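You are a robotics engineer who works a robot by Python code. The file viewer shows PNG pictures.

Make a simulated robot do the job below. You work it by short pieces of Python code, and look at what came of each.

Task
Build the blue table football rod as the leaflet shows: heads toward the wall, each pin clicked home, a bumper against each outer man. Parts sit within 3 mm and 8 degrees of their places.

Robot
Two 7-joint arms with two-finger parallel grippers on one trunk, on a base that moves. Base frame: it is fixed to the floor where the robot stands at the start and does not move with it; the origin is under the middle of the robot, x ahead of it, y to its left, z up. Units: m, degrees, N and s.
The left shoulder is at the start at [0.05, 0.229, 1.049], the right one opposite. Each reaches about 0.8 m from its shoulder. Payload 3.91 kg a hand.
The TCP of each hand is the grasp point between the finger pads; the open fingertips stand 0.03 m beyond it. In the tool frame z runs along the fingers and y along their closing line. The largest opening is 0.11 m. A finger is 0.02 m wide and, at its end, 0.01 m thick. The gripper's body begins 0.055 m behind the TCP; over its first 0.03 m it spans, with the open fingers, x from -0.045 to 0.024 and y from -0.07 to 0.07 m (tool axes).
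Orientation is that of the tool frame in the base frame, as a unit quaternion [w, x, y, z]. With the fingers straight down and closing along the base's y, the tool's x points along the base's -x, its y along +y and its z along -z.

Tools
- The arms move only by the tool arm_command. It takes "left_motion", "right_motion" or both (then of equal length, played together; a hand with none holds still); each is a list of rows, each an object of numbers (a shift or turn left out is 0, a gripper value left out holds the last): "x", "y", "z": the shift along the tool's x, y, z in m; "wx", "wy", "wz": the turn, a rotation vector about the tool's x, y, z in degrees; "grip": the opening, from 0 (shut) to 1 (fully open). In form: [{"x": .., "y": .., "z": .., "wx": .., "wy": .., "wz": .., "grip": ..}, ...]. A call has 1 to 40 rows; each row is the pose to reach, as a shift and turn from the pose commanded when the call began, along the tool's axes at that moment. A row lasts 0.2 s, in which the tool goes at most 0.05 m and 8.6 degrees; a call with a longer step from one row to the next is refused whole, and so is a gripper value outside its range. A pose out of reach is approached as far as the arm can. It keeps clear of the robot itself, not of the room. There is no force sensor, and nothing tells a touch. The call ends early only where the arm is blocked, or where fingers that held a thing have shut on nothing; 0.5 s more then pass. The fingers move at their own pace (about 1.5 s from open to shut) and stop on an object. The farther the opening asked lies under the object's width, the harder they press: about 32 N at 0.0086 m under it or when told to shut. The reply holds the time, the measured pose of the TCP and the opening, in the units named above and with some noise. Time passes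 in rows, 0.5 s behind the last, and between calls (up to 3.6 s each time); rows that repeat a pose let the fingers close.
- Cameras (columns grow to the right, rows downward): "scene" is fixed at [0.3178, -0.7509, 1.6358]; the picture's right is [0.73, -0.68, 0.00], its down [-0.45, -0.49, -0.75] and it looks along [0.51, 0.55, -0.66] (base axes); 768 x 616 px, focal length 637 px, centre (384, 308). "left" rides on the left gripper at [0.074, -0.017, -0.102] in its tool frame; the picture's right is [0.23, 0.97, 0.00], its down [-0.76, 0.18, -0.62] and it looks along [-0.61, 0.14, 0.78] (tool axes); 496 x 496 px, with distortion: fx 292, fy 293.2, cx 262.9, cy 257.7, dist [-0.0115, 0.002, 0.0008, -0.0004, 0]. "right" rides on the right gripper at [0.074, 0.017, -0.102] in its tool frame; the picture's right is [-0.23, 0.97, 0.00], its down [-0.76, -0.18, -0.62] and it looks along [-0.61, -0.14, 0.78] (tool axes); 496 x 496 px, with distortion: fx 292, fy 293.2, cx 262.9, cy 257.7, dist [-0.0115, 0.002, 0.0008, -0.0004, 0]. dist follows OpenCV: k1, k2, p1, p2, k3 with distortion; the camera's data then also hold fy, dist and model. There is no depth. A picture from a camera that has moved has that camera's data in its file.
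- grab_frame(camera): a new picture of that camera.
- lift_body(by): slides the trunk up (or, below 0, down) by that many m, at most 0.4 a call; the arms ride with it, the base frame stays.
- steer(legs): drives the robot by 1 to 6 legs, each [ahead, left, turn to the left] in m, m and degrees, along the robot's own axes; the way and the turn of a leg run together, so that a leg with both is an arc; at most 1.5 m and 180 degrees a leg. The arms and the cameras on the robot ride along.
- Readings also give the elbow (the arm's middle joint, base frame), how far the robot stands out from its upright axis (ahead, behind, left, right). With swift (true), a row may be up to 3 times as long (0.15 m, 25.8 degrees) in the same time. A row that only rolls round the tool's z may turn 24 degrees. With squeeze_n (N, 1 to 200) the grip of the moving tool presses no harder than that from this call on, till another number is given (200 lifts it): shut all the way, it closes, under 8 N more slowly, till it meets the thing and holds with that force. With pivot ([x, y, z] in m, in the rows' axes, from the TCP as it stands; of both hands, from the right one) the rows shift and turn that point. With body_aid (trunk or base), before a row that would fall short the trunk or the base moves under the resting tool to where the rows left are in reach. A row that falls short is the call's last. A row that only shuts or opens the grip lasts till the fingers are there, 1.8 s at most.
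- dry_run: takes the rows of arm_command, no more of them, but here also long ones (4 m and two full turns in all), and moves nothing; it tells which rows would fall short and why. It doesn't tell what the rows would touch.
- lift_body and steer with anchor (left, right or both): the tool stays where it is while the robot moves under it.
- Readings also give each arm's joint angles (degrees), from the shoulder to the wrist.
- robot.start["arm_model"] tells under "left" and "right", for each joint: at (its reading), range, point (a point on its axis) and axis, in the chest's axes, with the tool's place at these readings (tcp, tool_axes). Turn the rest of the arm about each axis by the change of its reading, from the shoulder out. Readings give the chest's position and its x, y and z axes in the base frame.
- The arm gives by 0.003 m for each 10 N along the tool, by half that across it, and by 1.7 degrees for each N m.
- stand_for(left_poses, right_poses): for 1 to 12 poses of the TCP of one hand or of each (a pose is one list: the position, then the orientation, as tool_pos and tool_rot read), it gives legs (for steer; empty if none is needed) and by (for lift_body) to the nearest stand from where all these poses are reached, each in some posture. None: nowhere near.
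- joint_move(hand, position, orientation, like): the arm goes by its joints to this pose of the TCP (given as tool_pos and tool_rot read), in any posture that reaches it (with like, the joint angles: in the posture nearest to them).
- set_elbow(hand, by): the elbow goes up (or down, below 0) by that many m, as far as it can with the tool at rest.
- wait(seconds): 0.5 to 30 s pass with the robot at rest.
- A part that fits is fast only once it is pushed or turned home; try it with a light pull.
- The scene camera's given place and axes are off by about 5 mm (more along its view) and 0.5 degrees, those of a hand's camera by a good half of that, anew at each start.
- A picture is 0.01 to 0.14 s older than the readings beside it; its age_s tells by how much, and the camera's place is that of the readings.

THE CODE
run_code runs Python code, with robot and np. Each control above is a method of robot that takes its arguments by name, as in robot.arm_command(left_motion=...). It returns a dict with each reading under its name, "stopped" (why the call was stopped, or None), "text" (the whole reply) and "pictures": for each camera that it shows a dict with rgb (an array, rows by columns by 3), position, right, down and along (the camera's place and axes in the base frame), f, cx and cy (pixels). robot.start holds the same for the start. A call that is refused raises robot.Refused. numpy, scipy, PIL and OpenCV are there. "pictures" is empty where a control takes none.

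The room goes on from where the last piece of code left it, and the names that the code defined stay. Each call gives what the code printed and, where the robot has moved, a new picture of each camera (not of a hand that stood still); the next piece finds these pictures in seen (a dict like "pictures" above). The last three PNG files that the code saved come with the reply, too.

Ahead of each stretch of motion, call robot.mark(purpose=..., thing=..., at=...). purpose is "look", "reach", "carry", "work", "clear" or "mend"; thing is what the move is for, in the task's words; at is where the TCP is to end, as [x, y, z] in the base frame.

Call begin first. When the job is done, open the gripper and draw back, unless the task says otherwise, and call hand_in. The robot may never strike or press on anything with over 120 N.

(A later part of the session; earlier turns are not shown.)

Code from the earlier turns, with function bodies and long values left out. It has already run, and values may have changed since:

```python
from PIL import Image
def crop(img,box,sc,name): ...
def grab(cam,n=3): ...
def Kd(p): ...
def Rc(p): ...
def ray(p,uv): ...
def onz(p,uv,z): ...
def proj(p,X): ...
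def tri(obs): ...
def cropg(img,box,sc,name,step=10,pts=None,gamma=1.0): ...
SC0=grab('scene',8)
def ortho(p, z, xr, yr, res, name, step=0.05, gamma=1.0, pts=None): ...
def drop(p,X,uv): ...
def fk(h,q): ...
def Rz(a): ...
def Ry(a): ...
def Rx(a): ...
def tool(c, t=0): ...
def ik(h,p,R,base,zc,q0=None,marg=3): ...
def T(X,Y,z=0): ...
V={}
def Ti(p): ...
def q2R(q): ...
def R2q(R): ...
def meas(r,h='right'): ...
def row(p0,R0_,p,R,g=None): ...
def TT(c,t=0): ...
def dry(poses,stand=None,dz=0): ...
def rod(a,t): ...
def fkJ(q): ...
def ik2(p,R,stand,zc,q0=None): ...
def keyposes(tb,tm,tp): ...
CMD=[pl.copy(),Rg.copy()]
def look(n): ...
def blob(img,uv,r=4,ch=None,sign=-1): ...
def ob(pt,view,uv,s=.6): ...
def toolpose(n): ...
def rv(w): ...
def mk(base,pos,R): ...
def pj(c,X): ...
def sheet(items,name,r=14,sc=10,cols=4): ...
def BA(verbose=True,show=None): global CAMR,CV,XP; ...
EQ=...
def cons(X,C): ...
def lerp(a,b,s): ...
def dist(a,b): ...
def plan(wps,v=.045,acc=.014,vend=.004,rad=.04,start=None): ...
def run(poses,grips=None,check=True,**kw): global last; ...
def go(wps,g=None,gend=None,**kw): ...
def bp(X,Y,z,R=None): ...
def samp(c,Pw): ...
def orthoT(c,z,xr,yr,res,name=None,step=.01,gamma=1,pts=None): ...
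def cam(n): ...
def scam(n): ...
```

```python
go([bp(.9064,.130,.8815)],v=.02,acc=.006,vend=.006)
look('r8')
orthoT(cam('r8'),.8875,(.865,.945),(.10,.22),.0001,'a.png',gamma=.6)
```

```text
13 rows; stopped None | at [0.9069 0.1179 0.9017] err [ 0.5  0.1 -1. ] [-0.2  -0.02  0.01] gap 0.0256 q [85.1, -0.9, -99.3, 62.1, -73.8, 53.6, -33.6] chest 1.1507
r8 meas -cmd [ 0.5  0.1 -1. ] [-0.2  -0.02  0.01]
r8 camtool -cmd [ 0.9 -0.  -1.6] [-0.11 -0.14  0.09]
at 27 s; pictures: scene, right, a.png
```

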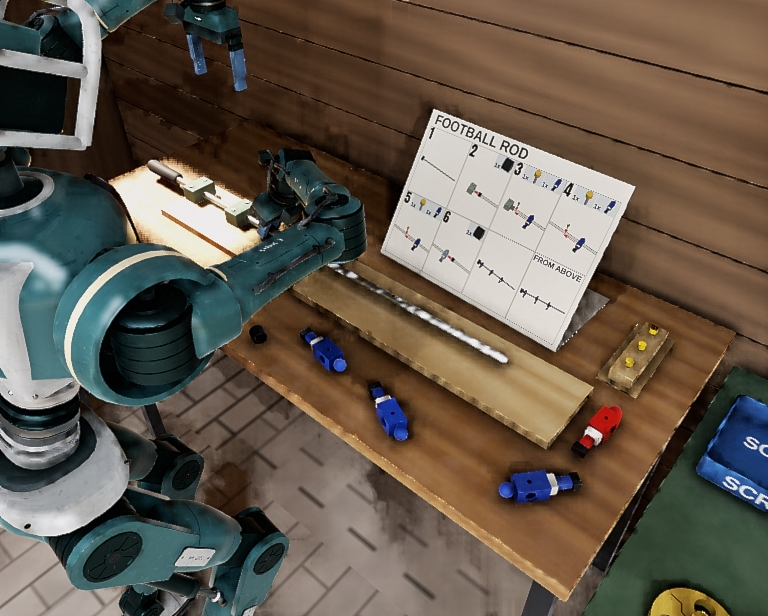

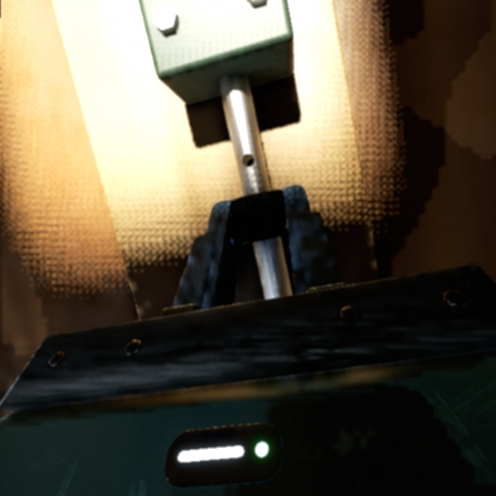

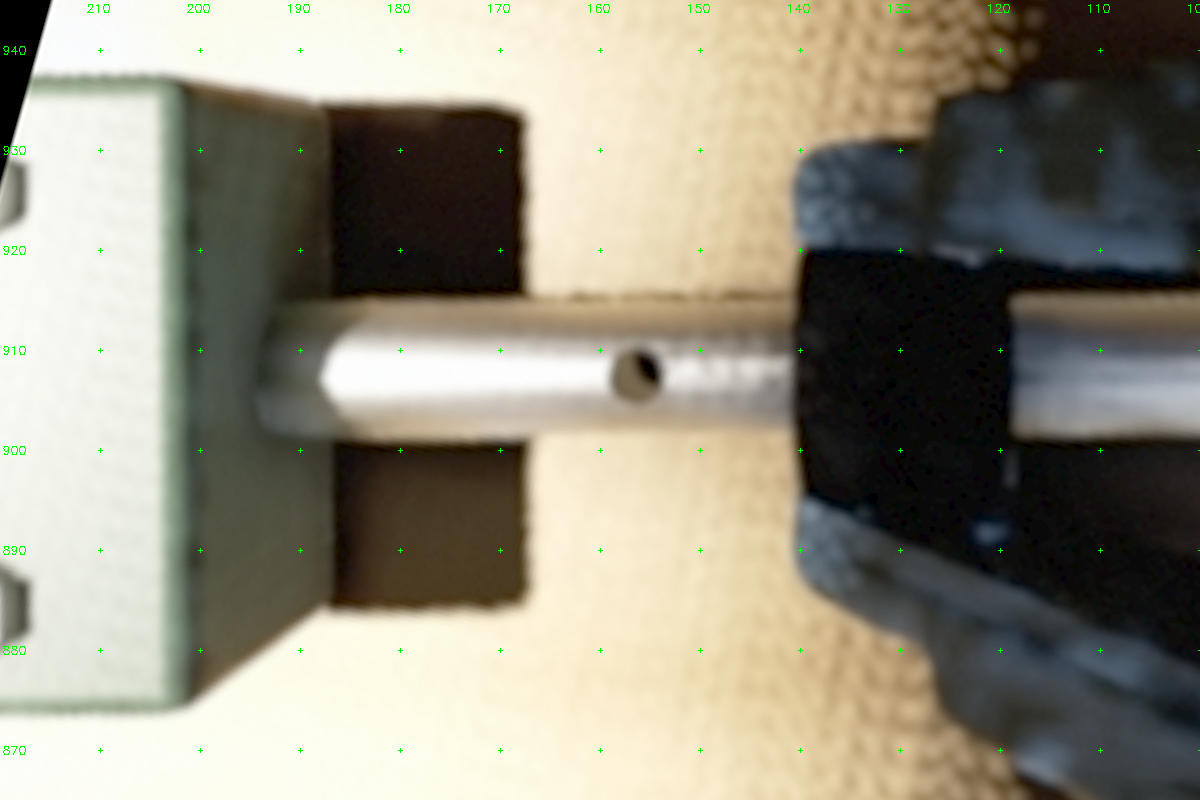

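```python
go([bp(.9066,.182,.8813)],v=.014,acc=.006,vend=.003)
look('r9')
orthoT(cam('r9'),.8875,(.865,.945),(.12,.24),.0001,'a.png',gamma=.6)
```

```text
7 rows; stopped None | at [0.9067 0.1704 0.902 ] err [ 0.1  0.6 -0.5] [-0.1   0.21  0.07] gap 0.0256 q [83.6, -11.4, -98.1, 49.2, -72.9, 55.4, -36.0] chest 1.1507
r9 meas -cmd [ 0.1  0.6 -0.5] [-0.1   0.21  0.07]
r9 camtool -cmd [ 1.8 -0.6 -0.1] [-0.12  0.02  0.12]
at 29 s; pictures: scene, right, a.png
```

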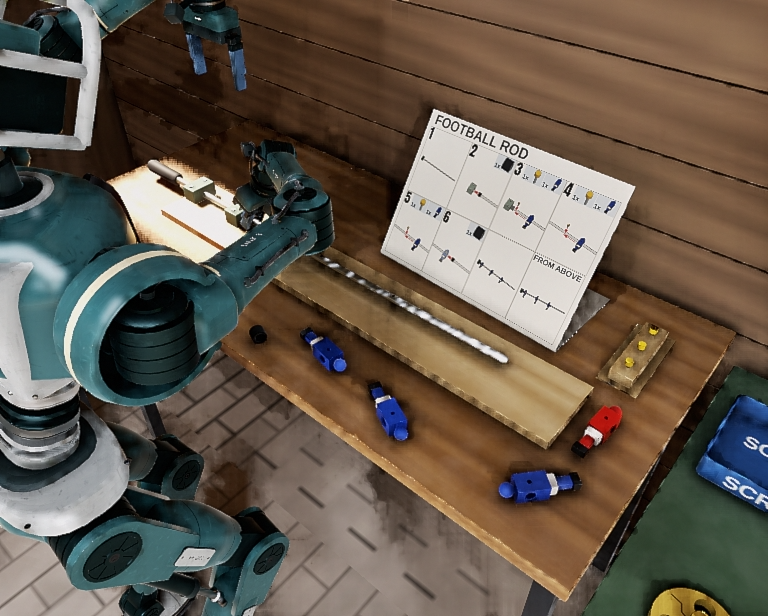

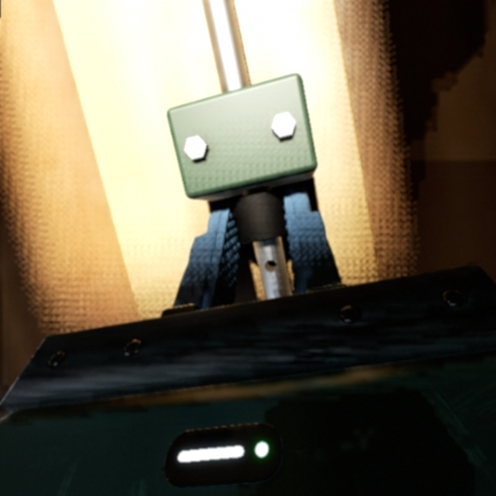

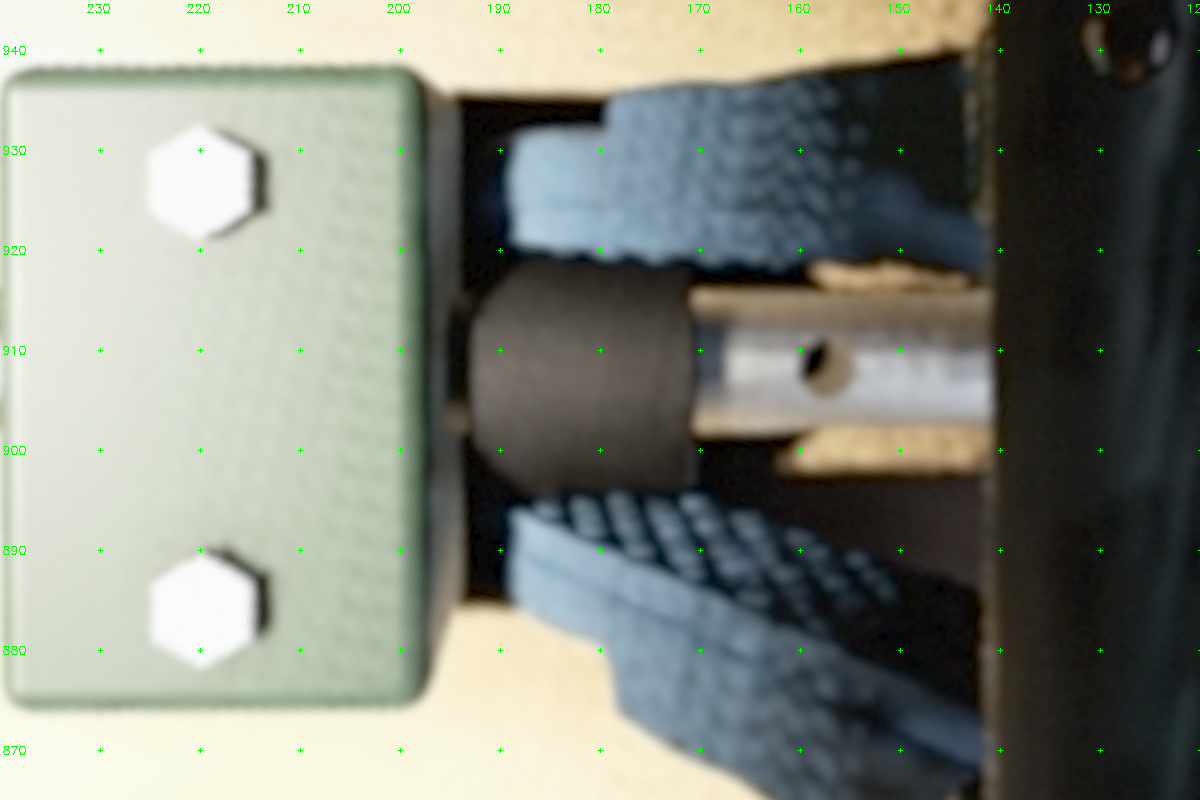

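```python
def obo(pt,view,X,Y,z,s=.5): ob(pt,view,pj(cam(view),T(X/1e3,Y/1e3,z))[0],s)
obo('h2','r7',906.5,-26.8,.8802);obo('h1','r8',907.5,156.4,.8875);obo('h1','r9',908.4,157.3,.8875)
obo('kb1','r8',884.4,186.8,.8875,.8);obo('kb2','r8',934.6,186.9,.8875,.8);obo('kb1','r9',884.9,193.5,.8875,.8);obo('kb2','r9',935.5,194,.8875,.8)
obo('sc1','r9',884.1,219.9,.8875);obo('sc2','r9',926.9,220.1,.8875)
ob('sc1','l1',(251,54.9),.4);ob('sc2','l1',(244.7,93),.4)
b=blob(V['r8']['rgb'],(166,22),16,sign=1);print(b)
EQ+=[('kb1','kb2',0,.3),('sc1','sc2',0,.3)]
BA()
def dry2(poses):
    return robot.dry_run(right_motion=[row(CMD[0],CMD[1],p,R) for p,R in poses])['text']
for tm in (15,25):
    print(tm,dry2([(T(.88,.15,.96),TT(90,30)),(T(.77,-.62,.95),TT(139,tm)),(T(.77,-.62,.88),TT(139,tm)),(T(.82,-.56,.94),TT(70,tm)),(T(.875,-.49,.90),TT(0,tm)),(T(.872,.157,.90),TT(0,tm)),(T(.872,.17,.90),TT(0,tm))]))
sheet([('r8',(166,22),2),('r8',(257,-3),2)],'a.png',r=20)
```

```text
(np.float64(164.0), np.float64(13.99))
cost 19.3 55 scene [ 0.66  0.05  1.38  0.25 -0.35 -0.16] right [-1.13  1.37 -1.22 -0.04 -0.04  0.2 ] [0.47 0.49 0.54 0.15 0.13 0.13] left [-7.81  2.45  3.73 -0.22  0.02 -0.02]
b1 [ 0.6953 -0.0812  0.8596] [1.1 1.2 1.2] s0:0.3 l0:0.4
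b2 [ 0.7674 -0.0643  0.8595] [0.7 0.7 1.2] s0:0.2 r2:0.1
c_nl [0.8182 0.3916 0.8608] [1.  1.1 1.5] s0:0.5 l0:0.7 l1:0.5
c_nr [ 0.8227 -0.5846  0.8607] [1.8 1.2 1.5] r1:0.6 s0:0.5
h1 [0.9075 0.1566 0.8863] [0.5 0.4 1.1] l1:0.3 r8:0.1 r9:0.2
h2 [ 0.9078 -0.0283  0.8863] [0.6 0.6 1.1] l1:0.3 s0:0.2 r7:0.2
h3 [ 0.907  -0.2133  0.8863] [1.7 1.8 1.2] s0:0.0
k1 [0.8773 0.1956 0.8987] [1.  1.1 1.7] s0:0.2 l1:0.3
k2 [0.9357 0.1964 0.8987] [1.1 1.2 1.7] s0:0.2 l1:0.3
kb1 [0.8785 0.1949 0.8675] [0.8 0.7 2. ] r8:0.3 r9:0.3
kb2 [0.9361 0.1952 0.8675] [0.5 0.7 2. ] r8:0.2 r9:0.3
lf [ 1.0327 -0.0837  0.8573] [1.3 1.3 1.8] l1:0.0 s0:0.0
m1 [ 0.74   -0.2127  0.8743] [0.7 1.  1. ] s0:0.2 r1:0.1 r4:0.1
m2 [ 0.706  -0.3829  0.8744] [0.6 0.6 1. ] s0:0.2 r1:0.1 r4:0.0
m3 [ 0.738  -0.6038  0.8744] [1.  0.9 1. ] s0:0.0 r1:0.0
mr [ 0.9108 -0.6329  0.8744] [1.5 1.  1. ] s0:0.1 r1:0.1
sc1 [0.8885 0.2149 0.9043] [0.6 0.6 1.6] r9:0.1 l1:0.1
sc2 [0.9262 0.215  0.9043] [0.5 0.6 1.7] r9:0.1 l1:0.1
tc [ 0.6519 -0.7191  0.8459] [1.4 1.5 1.5] r1:0.6 s0:1.1
15 every row is in reach
25 every row is in reach
at 29 s; pictures: scene, a.png
```

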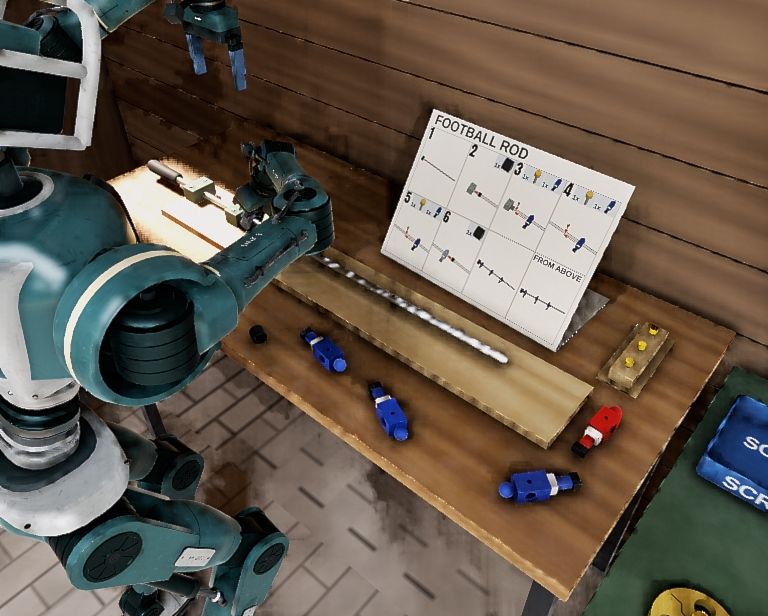

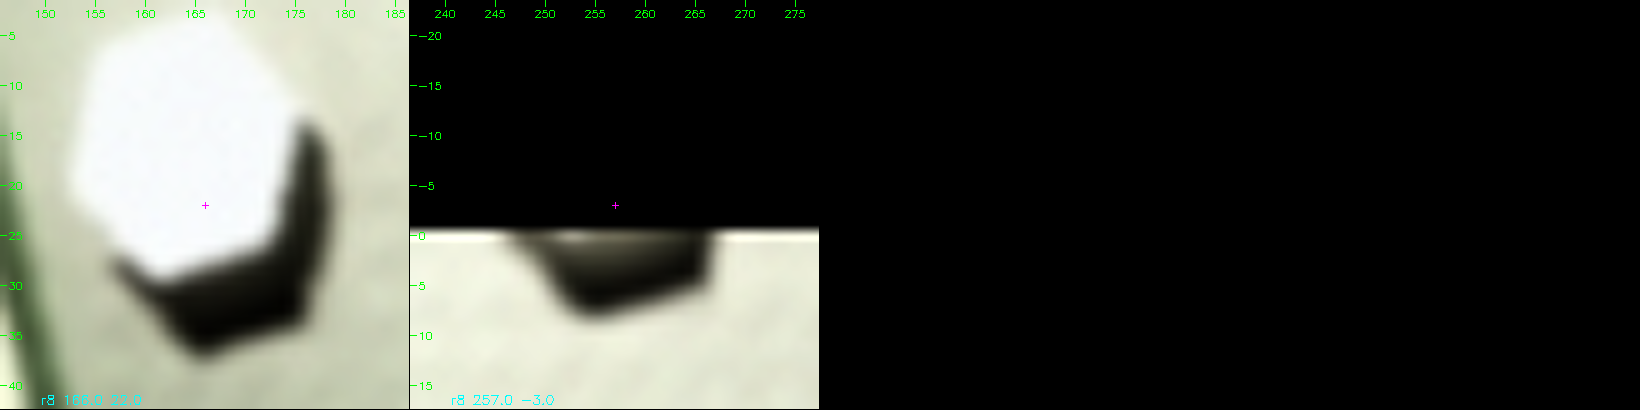

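```python
p1=bp(.9068,.183,.8813)
robot.mark(purpose='clear',thing='first bumper',at=(p1[0]+[0,0,.06]).tolist())
run([p1,p1],{1:.045/.11})
OM=np.array([.0245,0,.033]);TM=20
def mp_(X,Y,z,c): R=TT(c,TM);return (T(X,Y,z)-R@OM,R)
robot.mark(purpose='reach',thing='first blue man',at=mp_(.738,-.604,.8604,138.6)[0].tolist())
go([bp(.90,.165,.96),bp(.80,-.30,.97,TT(110,25)),mp_(.738,-.604,.925,138.6)],g=.055)
look('r10')
orthoT(cam('r10'),.8744,(.69,.82),(-.68,-.55),.00013,'a.png',gamma=.6)
```

```text
2 rows; stopped None | at [0.9069 0.1716 0.9015] err [ 0.1  0.8 -1. ] [-0.01  0.1   0.13] gap 0.0455 q [83.5, -11.8, -98.0, 48.7, -72.9, 55.5, -36.1] chest 1.1507
24 rows; stopped None | at [ 0.7634 -0.6253  0.948 ] err [-0.4  1.4  0.4] [ 0.02  0.04 -0.18] gap 0.0555 q [93.0, 76.3, -99.3, 57.2, -78.2, 103.6, -157.5] chest 1.1489
r10 meas -cmd [-0.4  1.4  0.4] [ 0.02  0.04 -0.18]
r10 camtool -cmd [0.7 1.2 0.6] [ 0.2   0.05 -0.13]
at 35 s; pictures: scene, right, a.png
```

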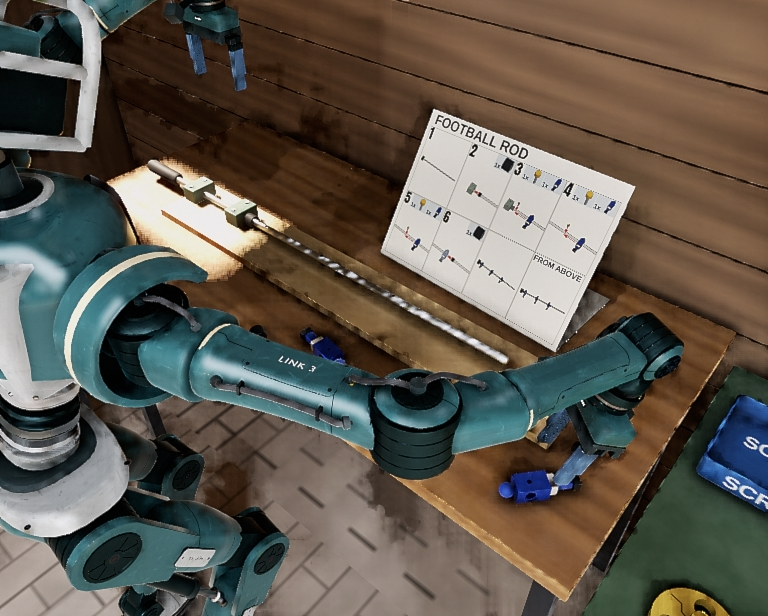

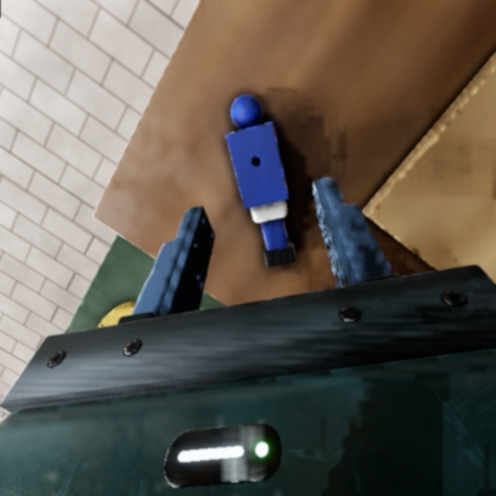

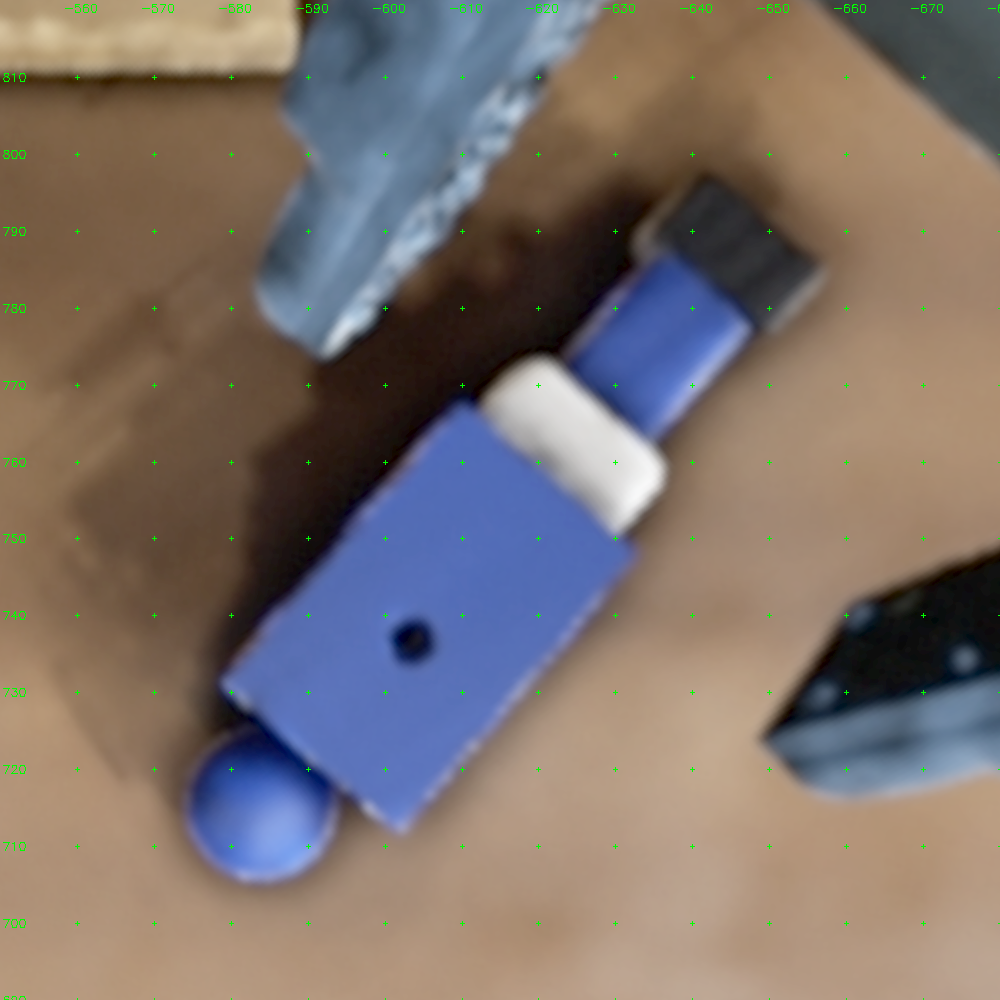

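```python
ob('m3','r10',blob(V['r10']['rgb'],(256,161),8),.4)
go([mp_(.7368,-.6040,.8602,140.3)],g=.048,gend=0,v=.02,acc=.008,vend=.003)
look('r11')
def inhand(n,name='a.png',gamma=.6,xr=(-.045,.045),yr=(-.05,.06),zz=.014,res=.0001):
    # top view in the man's nominal frame (bore centre at 0, head up)
    R=TT(0,TM);p=-R@OM;c=mk(V[n],p+R@CAMR['position'],R@CAMR['R'])
    orthoT(c,zz,xr,yr,res,name,gamma=gamma);return c
c=inhand('r11')
```

```text
9 rows; stopped None | at [ 0.7625 -0.6256  0.8821] err [-0.7  0.3 -0.7] [-0.21 -0.11  0.01] gap 0.0293 q [83.8, 74.5, -100.8, 55.5, -75.3, 94.1, -161.1] chest 1.1489
r11 meas -cmd [-0.7  0.3 -0.7] [-0.21 -0.11  0.01]
r11 camtool -cmd [0.1 1.6 0.4] [-0.21 -0.03  0.17]
at 37 s; pictures: scene, right, a.png
```

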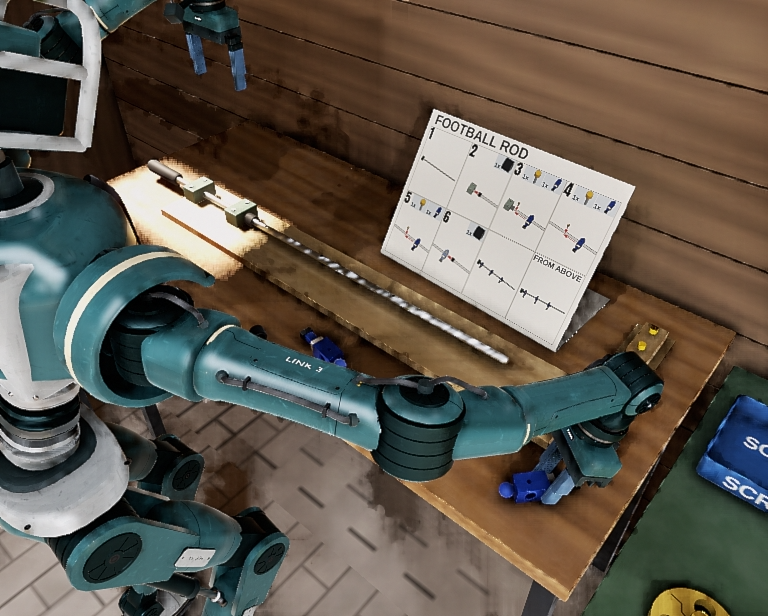

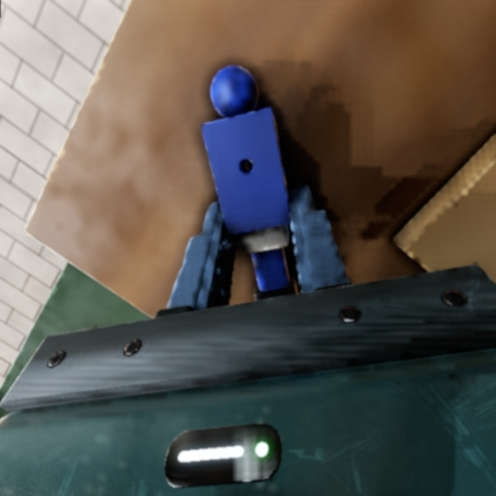

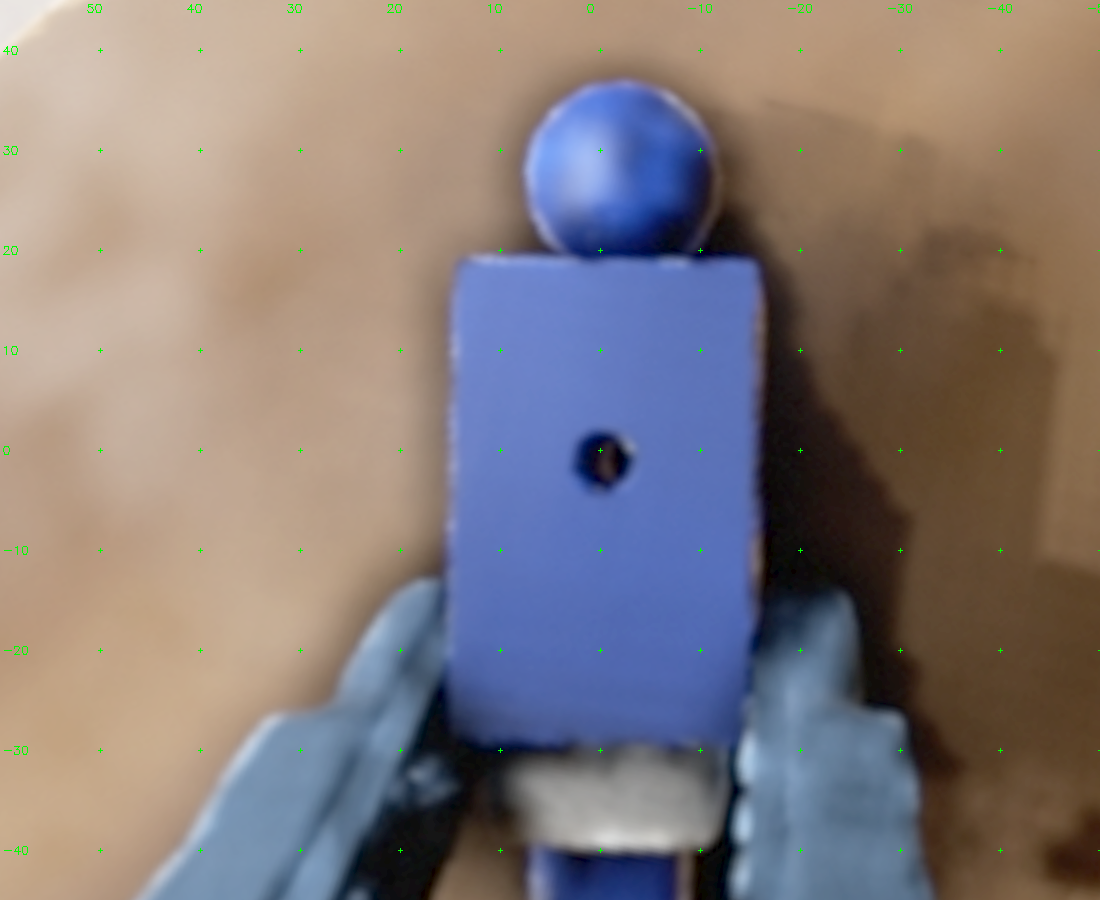

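```python
def rodX(Y): return .9075+(.1566-Y)*.0036
CM=.5;ZM=.879
robot.mark(purpose='carry',thing='first blue man',at=mp_(.9107,-.485,ZM,CM)[0].tolist())
go([mp_(.745,-.600,.925,132),mp_(.9107,-.49,.925,4),mp_(.9107,-.485,ZM,CM)],rad=.035,vend=.003)
look('r12')
c=inhand('r12',yr=(-.03,.08))
```

```text
23 rows; stopped None | at [ 0.877  -0.4849  0.9022] err [0.6 0.4 0.6] [ 0.24 -0.2  -0.06] gap 0.0293 q [88.5, 78.8, -100.7, 96.0, -98.0, 58.6, 19.0] chest 1.1489
r12 meas -cmd [0.6 0.4 0.6] [ 0.24 -0.2  -0.06]
r12 camtool -cmd [-1.3  0.1  0.4] [ 0.05 -0.18  0.06]
at 42 s; pictures: scene, right, a.png
```

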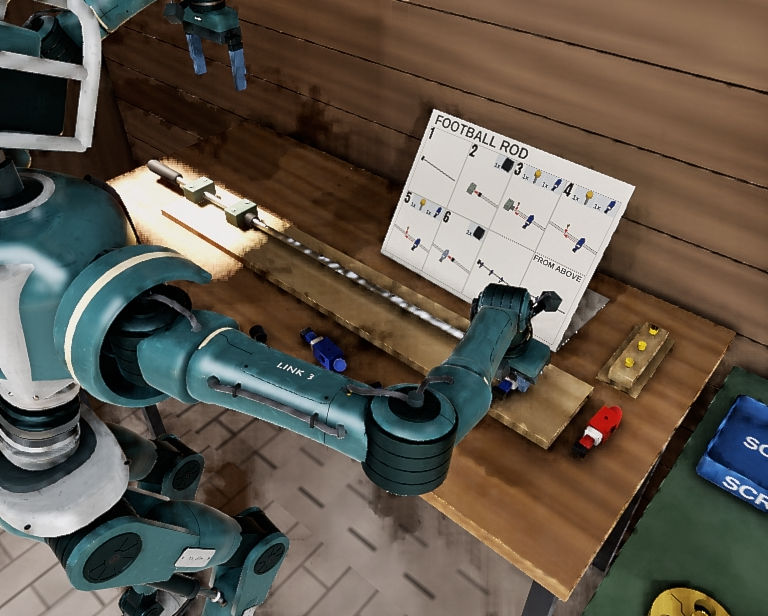

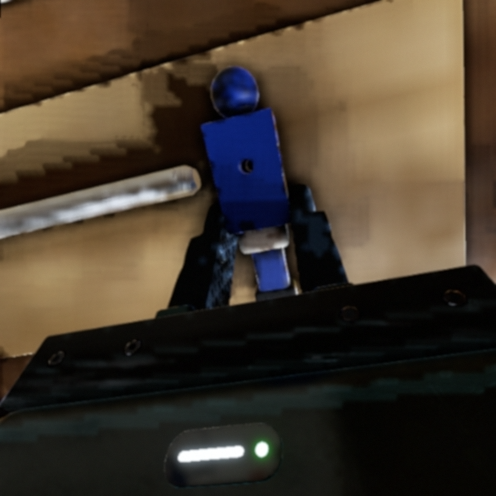

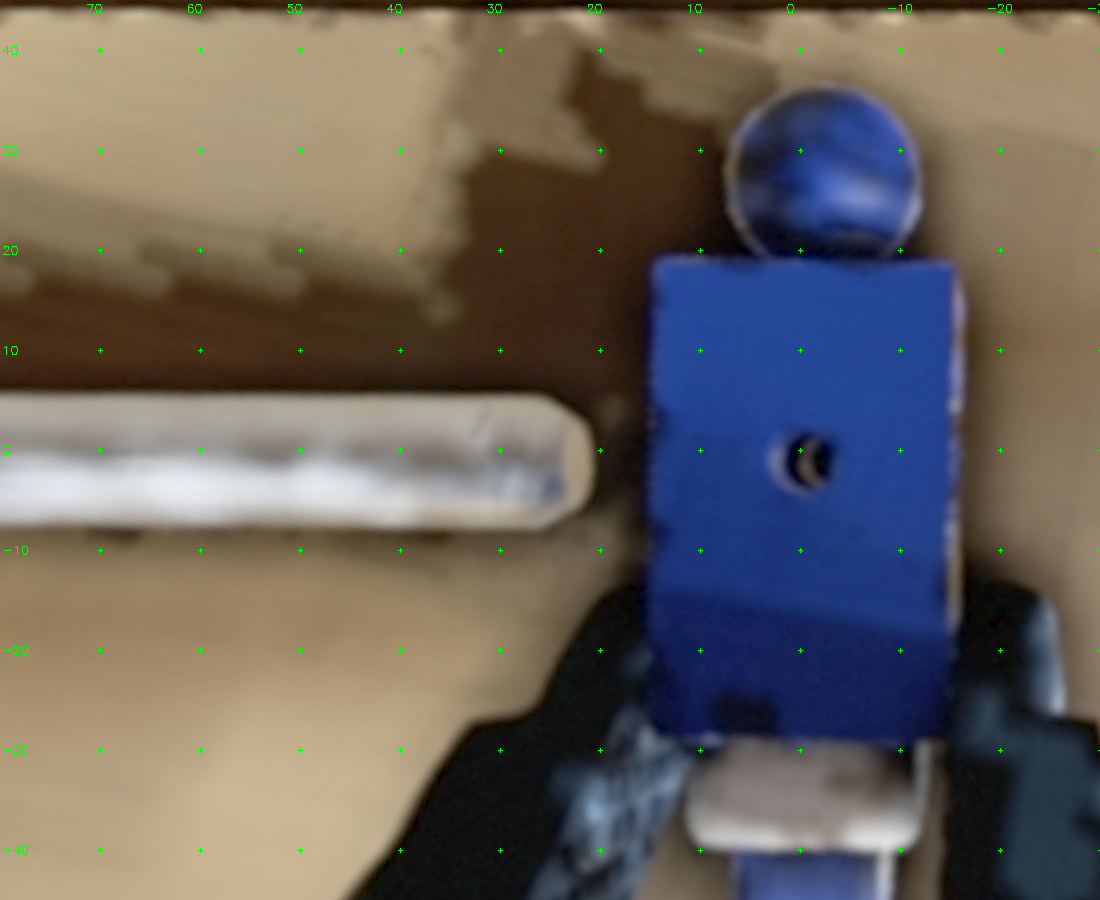

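```python
CM=1.0
robot.mark(purpose='work',thing='first blue man',at=mp_(.9085,.1566,ZM,CM)[0].tolist())
go([mp_(.9106,-.43,ZM,CM)],v=.006,acc=.004,vend=.005)
look('r13')
c=inhand('r13',yr=(-.05,.06))
```

```text
10 rows; stopped None | at [ 0.8769 -0.4298  0.9016] err [ 0.6  0.8 -0. ] [ 0.04 -0.1  -0.  ] gap 0.0293 q [87.7, 75.7, -99.9, 103.0, -103.3, 60.6, 30.0] chest 1.1489
r13 meas -cmd [ 0.6  0.8 -0. ] [ 0.04 -0.1  -0.  ]
r13 camtool -cmd [-1.3  1.2 -0.1] [0.04 0.05 0.1 ]
at 44 s; pictures: scene, right, a.png
```

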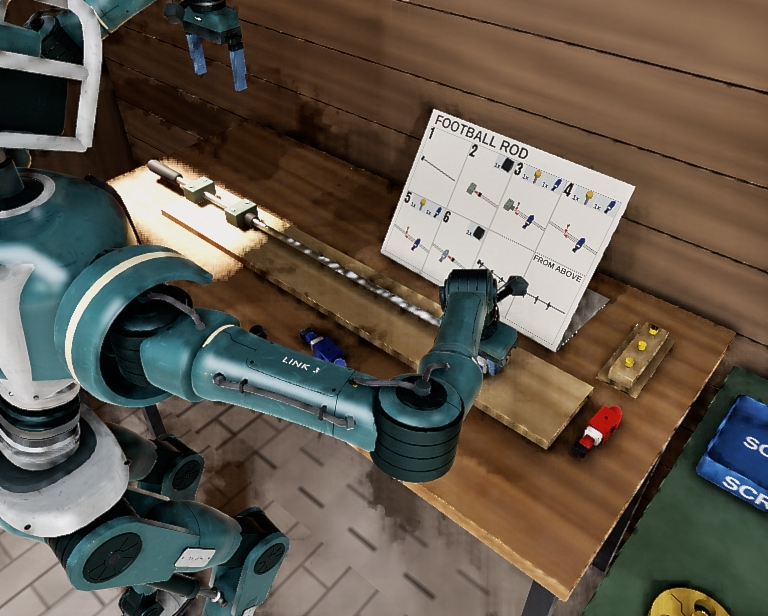

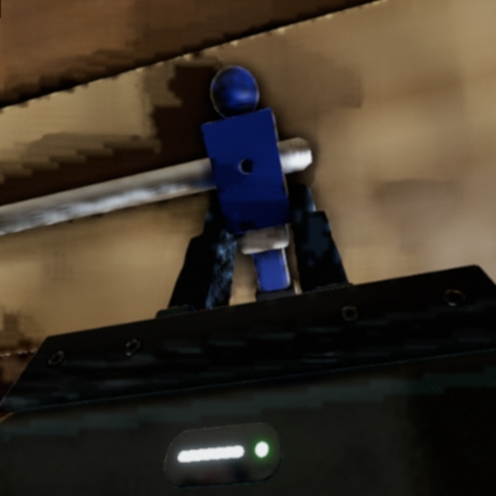

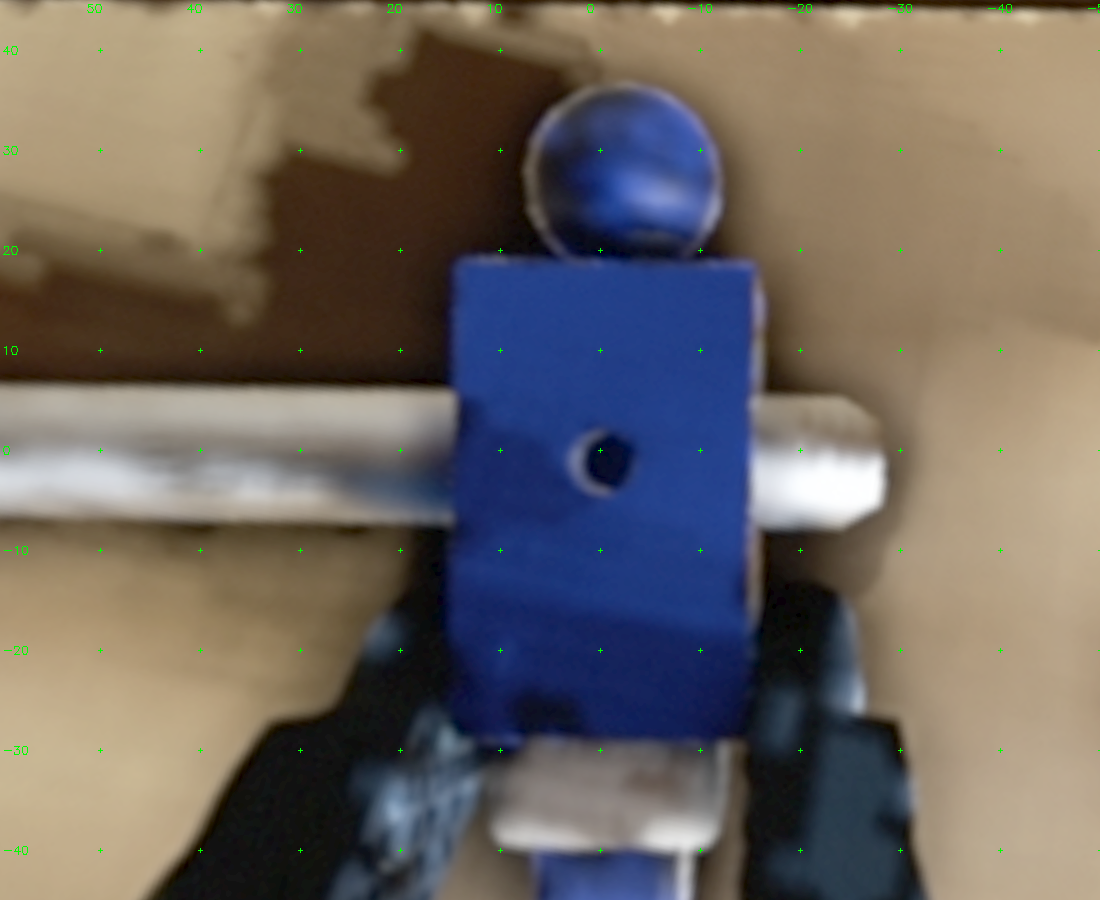

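```python
CM=.6
go([mp_(.9087,.130,ZM,CM)],v=.022,acc=.006,vend=.005)
look('r14')
c=inhand('r14',yr=(-.03,.08));c=inhand('r14','b.png',yr=(-.03,.08),xr=(-.02,.02),zz=.0075)
```

```text
30 rows; stopped None | at [0.8747 0.1292 0.9008] err [ 0.3 -0.4 -0.8] [ 0.25  0.02 -0.15] gap 0.0293 q [84.7, -13.7, -97.3, 66.9, -112.5, 79.4, 83.6] chest 1.1492
r14 meas -cmd [ 0.3 -0.4 -0.8] [ 0.25  0.02 -0.15]
r14 camtool -cmd [-1.   0.4  0.3] [ 0.11 -0.08 -0.01]
at 51 s; pictures: scene, right, a.png, b.png
```

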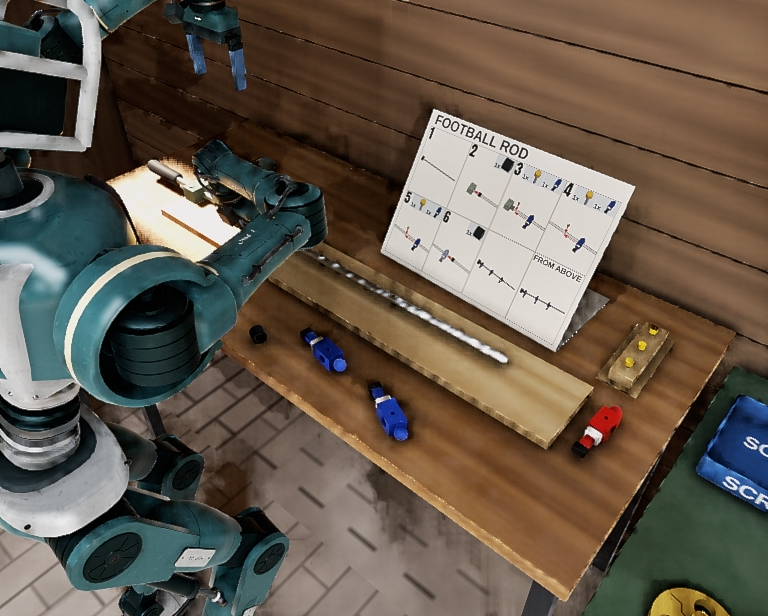

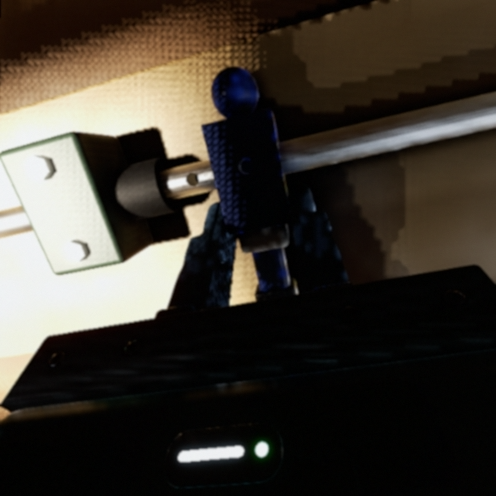

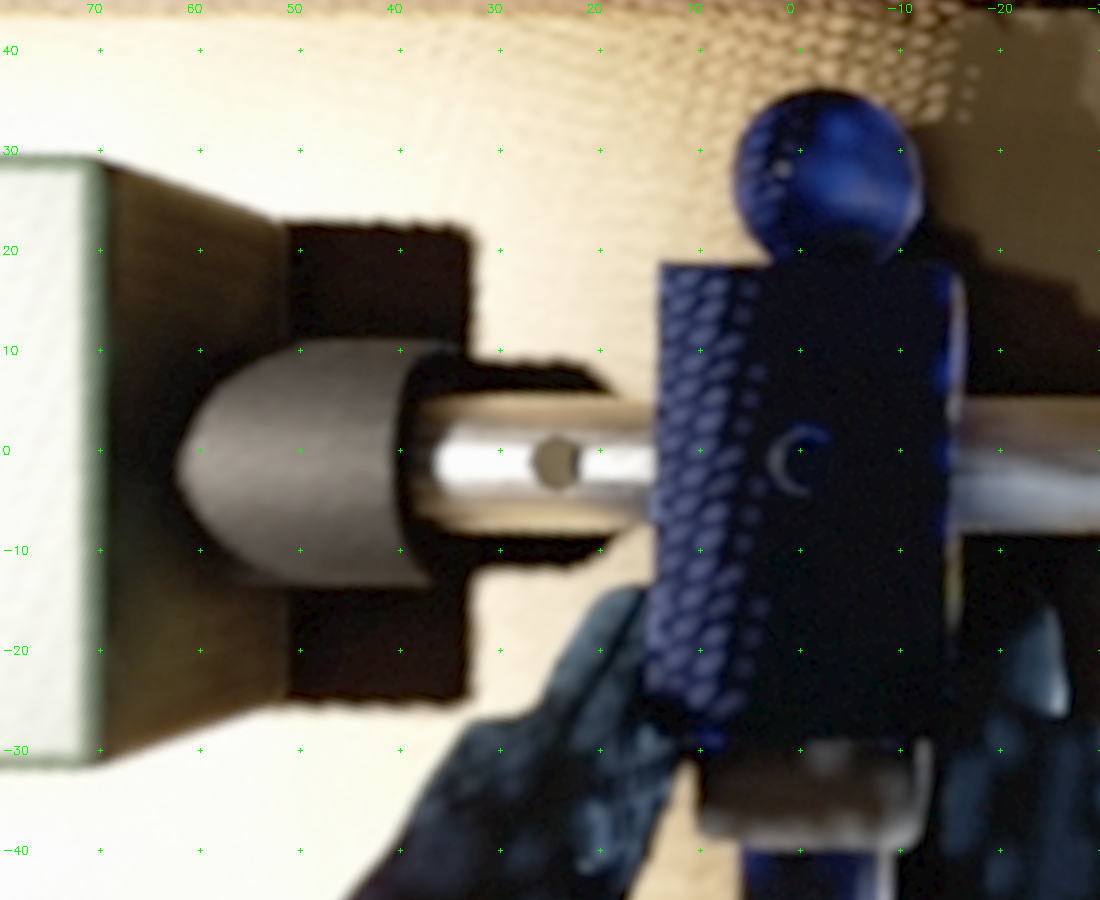

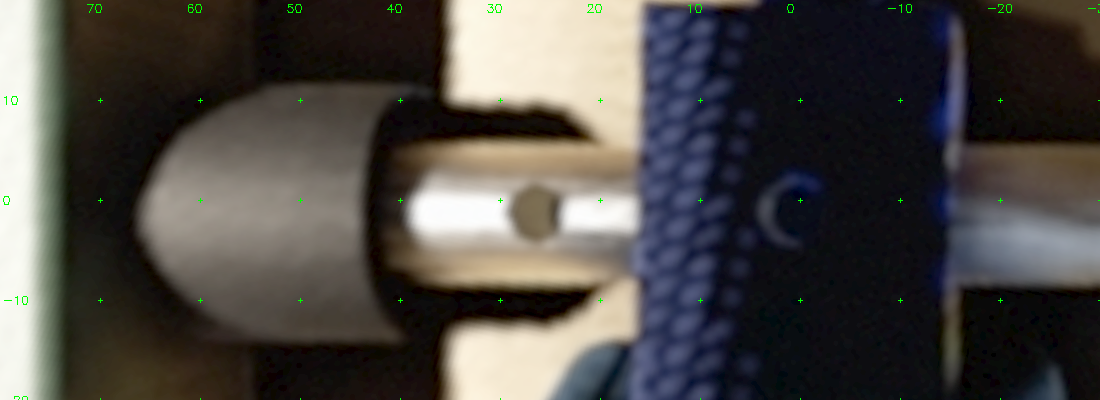

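```python
go([mp_(.9086,.1568,ZM,CM)],v=.008,acc=.005,vend=.002)
look('r15');V['r15']['rgb']=grab('right',10)['rgb']
c=inhand('r15',yr=(-.03,.08),gamma=.5)
R=TT(0,TM);p=-R@OM
tl=[orthoT(mk(V[n],p+R@CAMR['position'],R@CAMR['R']),.9043-.8788,(-.032,.032),(.04+d,.085+d),.0001,gamma=2.5) for n,d in(('r14',.0267),('r15',0))]
Image.fromarray(np.hstack(tl)).save('b.png')
```

```text
5 rows; stopped None | at [0.8749 0.1558 0.901 ] err [ 0.6 -0.6 -0.6] [ 0.25  0.02 -0.15] gap 0.0293 q [84.2, -19.4, -97.0, 59.2, -112.0, 79.1, 81.5] chest 1.1491
r15 meas -cmd [ 0.6 -0.6 -0.6] [ 0.25  0.02 -0.15]
r15 camtool -cmd [-0.8 -1.5 -0.4] [ 0.08  0.04 -0.03]
at 52 s; pictures: scene, right, a.png, b.png
```

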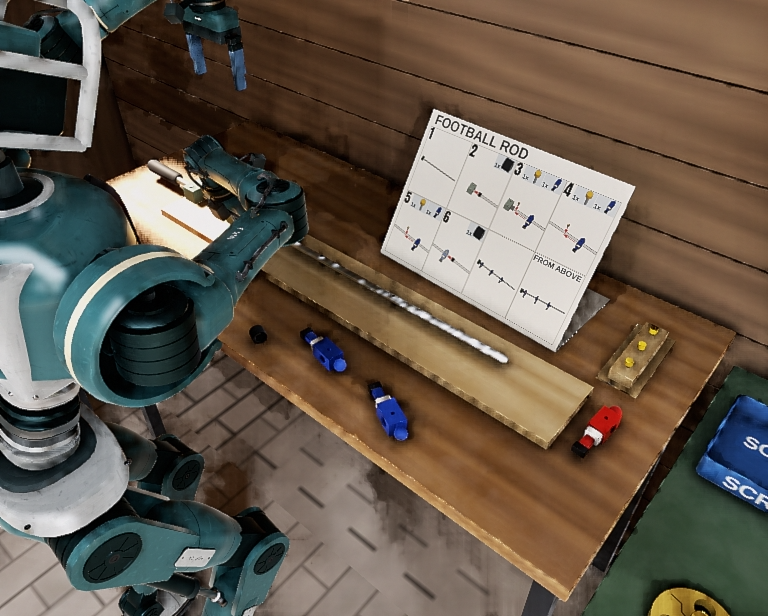

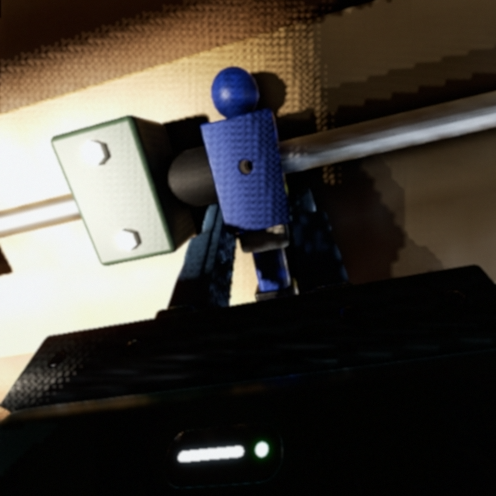

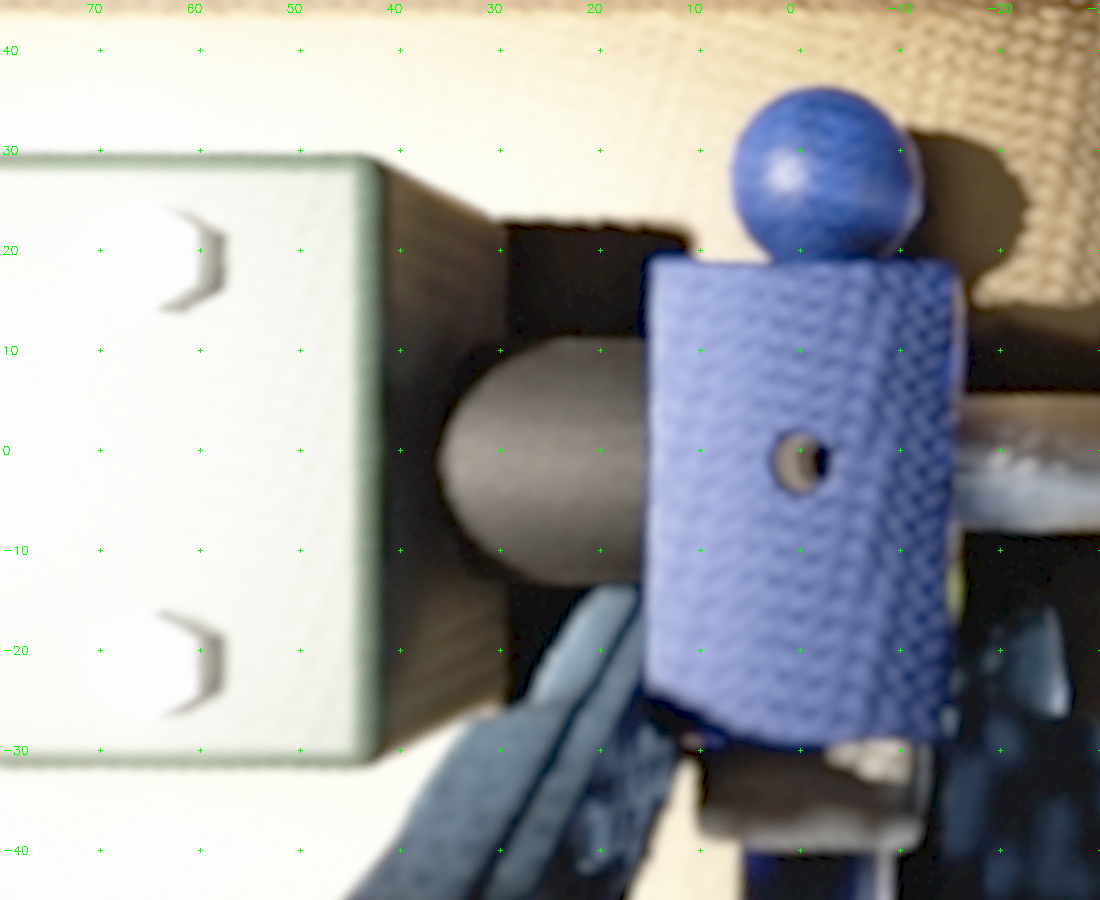

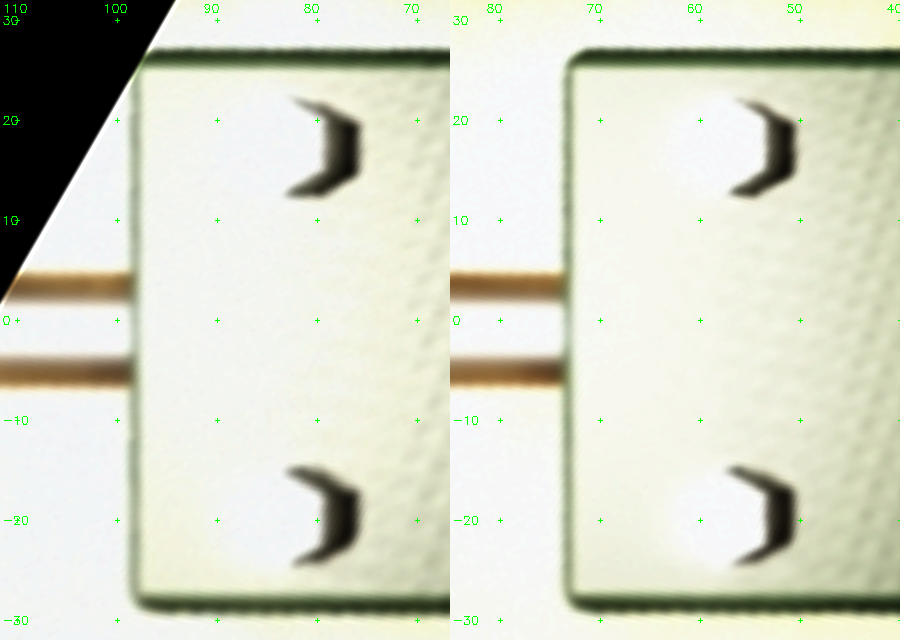

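```python
cropg(SC0['rgb'],(590,312,685,405),11,'a.png',5,gamma=.8)
c=CV['s']
for uv in [(596,377),(635,397.5),(675,340.5),(638,323)]: print(Ti(onz(c,uv,.848)))
for uv in [(631,388)]:
    X=onz(c,uv,.850);print(Ti(X))
    zs=np.arange(0,.06,.0005);e=[np.linalg.norm(pj(c,X+[0,0,z])[0]-(632.5,380.5)) for z in zs];print(zs[np.argmin(e)],min(e))
```

```text
[ 1.0027 -0.5763  0.848 ]
[ 1.0029 -0.6446  0.848 ]
[ 1.1736 -0.6412  0.848 ]
[ 1.1743 -0.5723  0.848 ]
[ 1.0158 -0.6313  0.85  ]
0.017 1.2683668015274143
at 52 s; pictures: a.png
```

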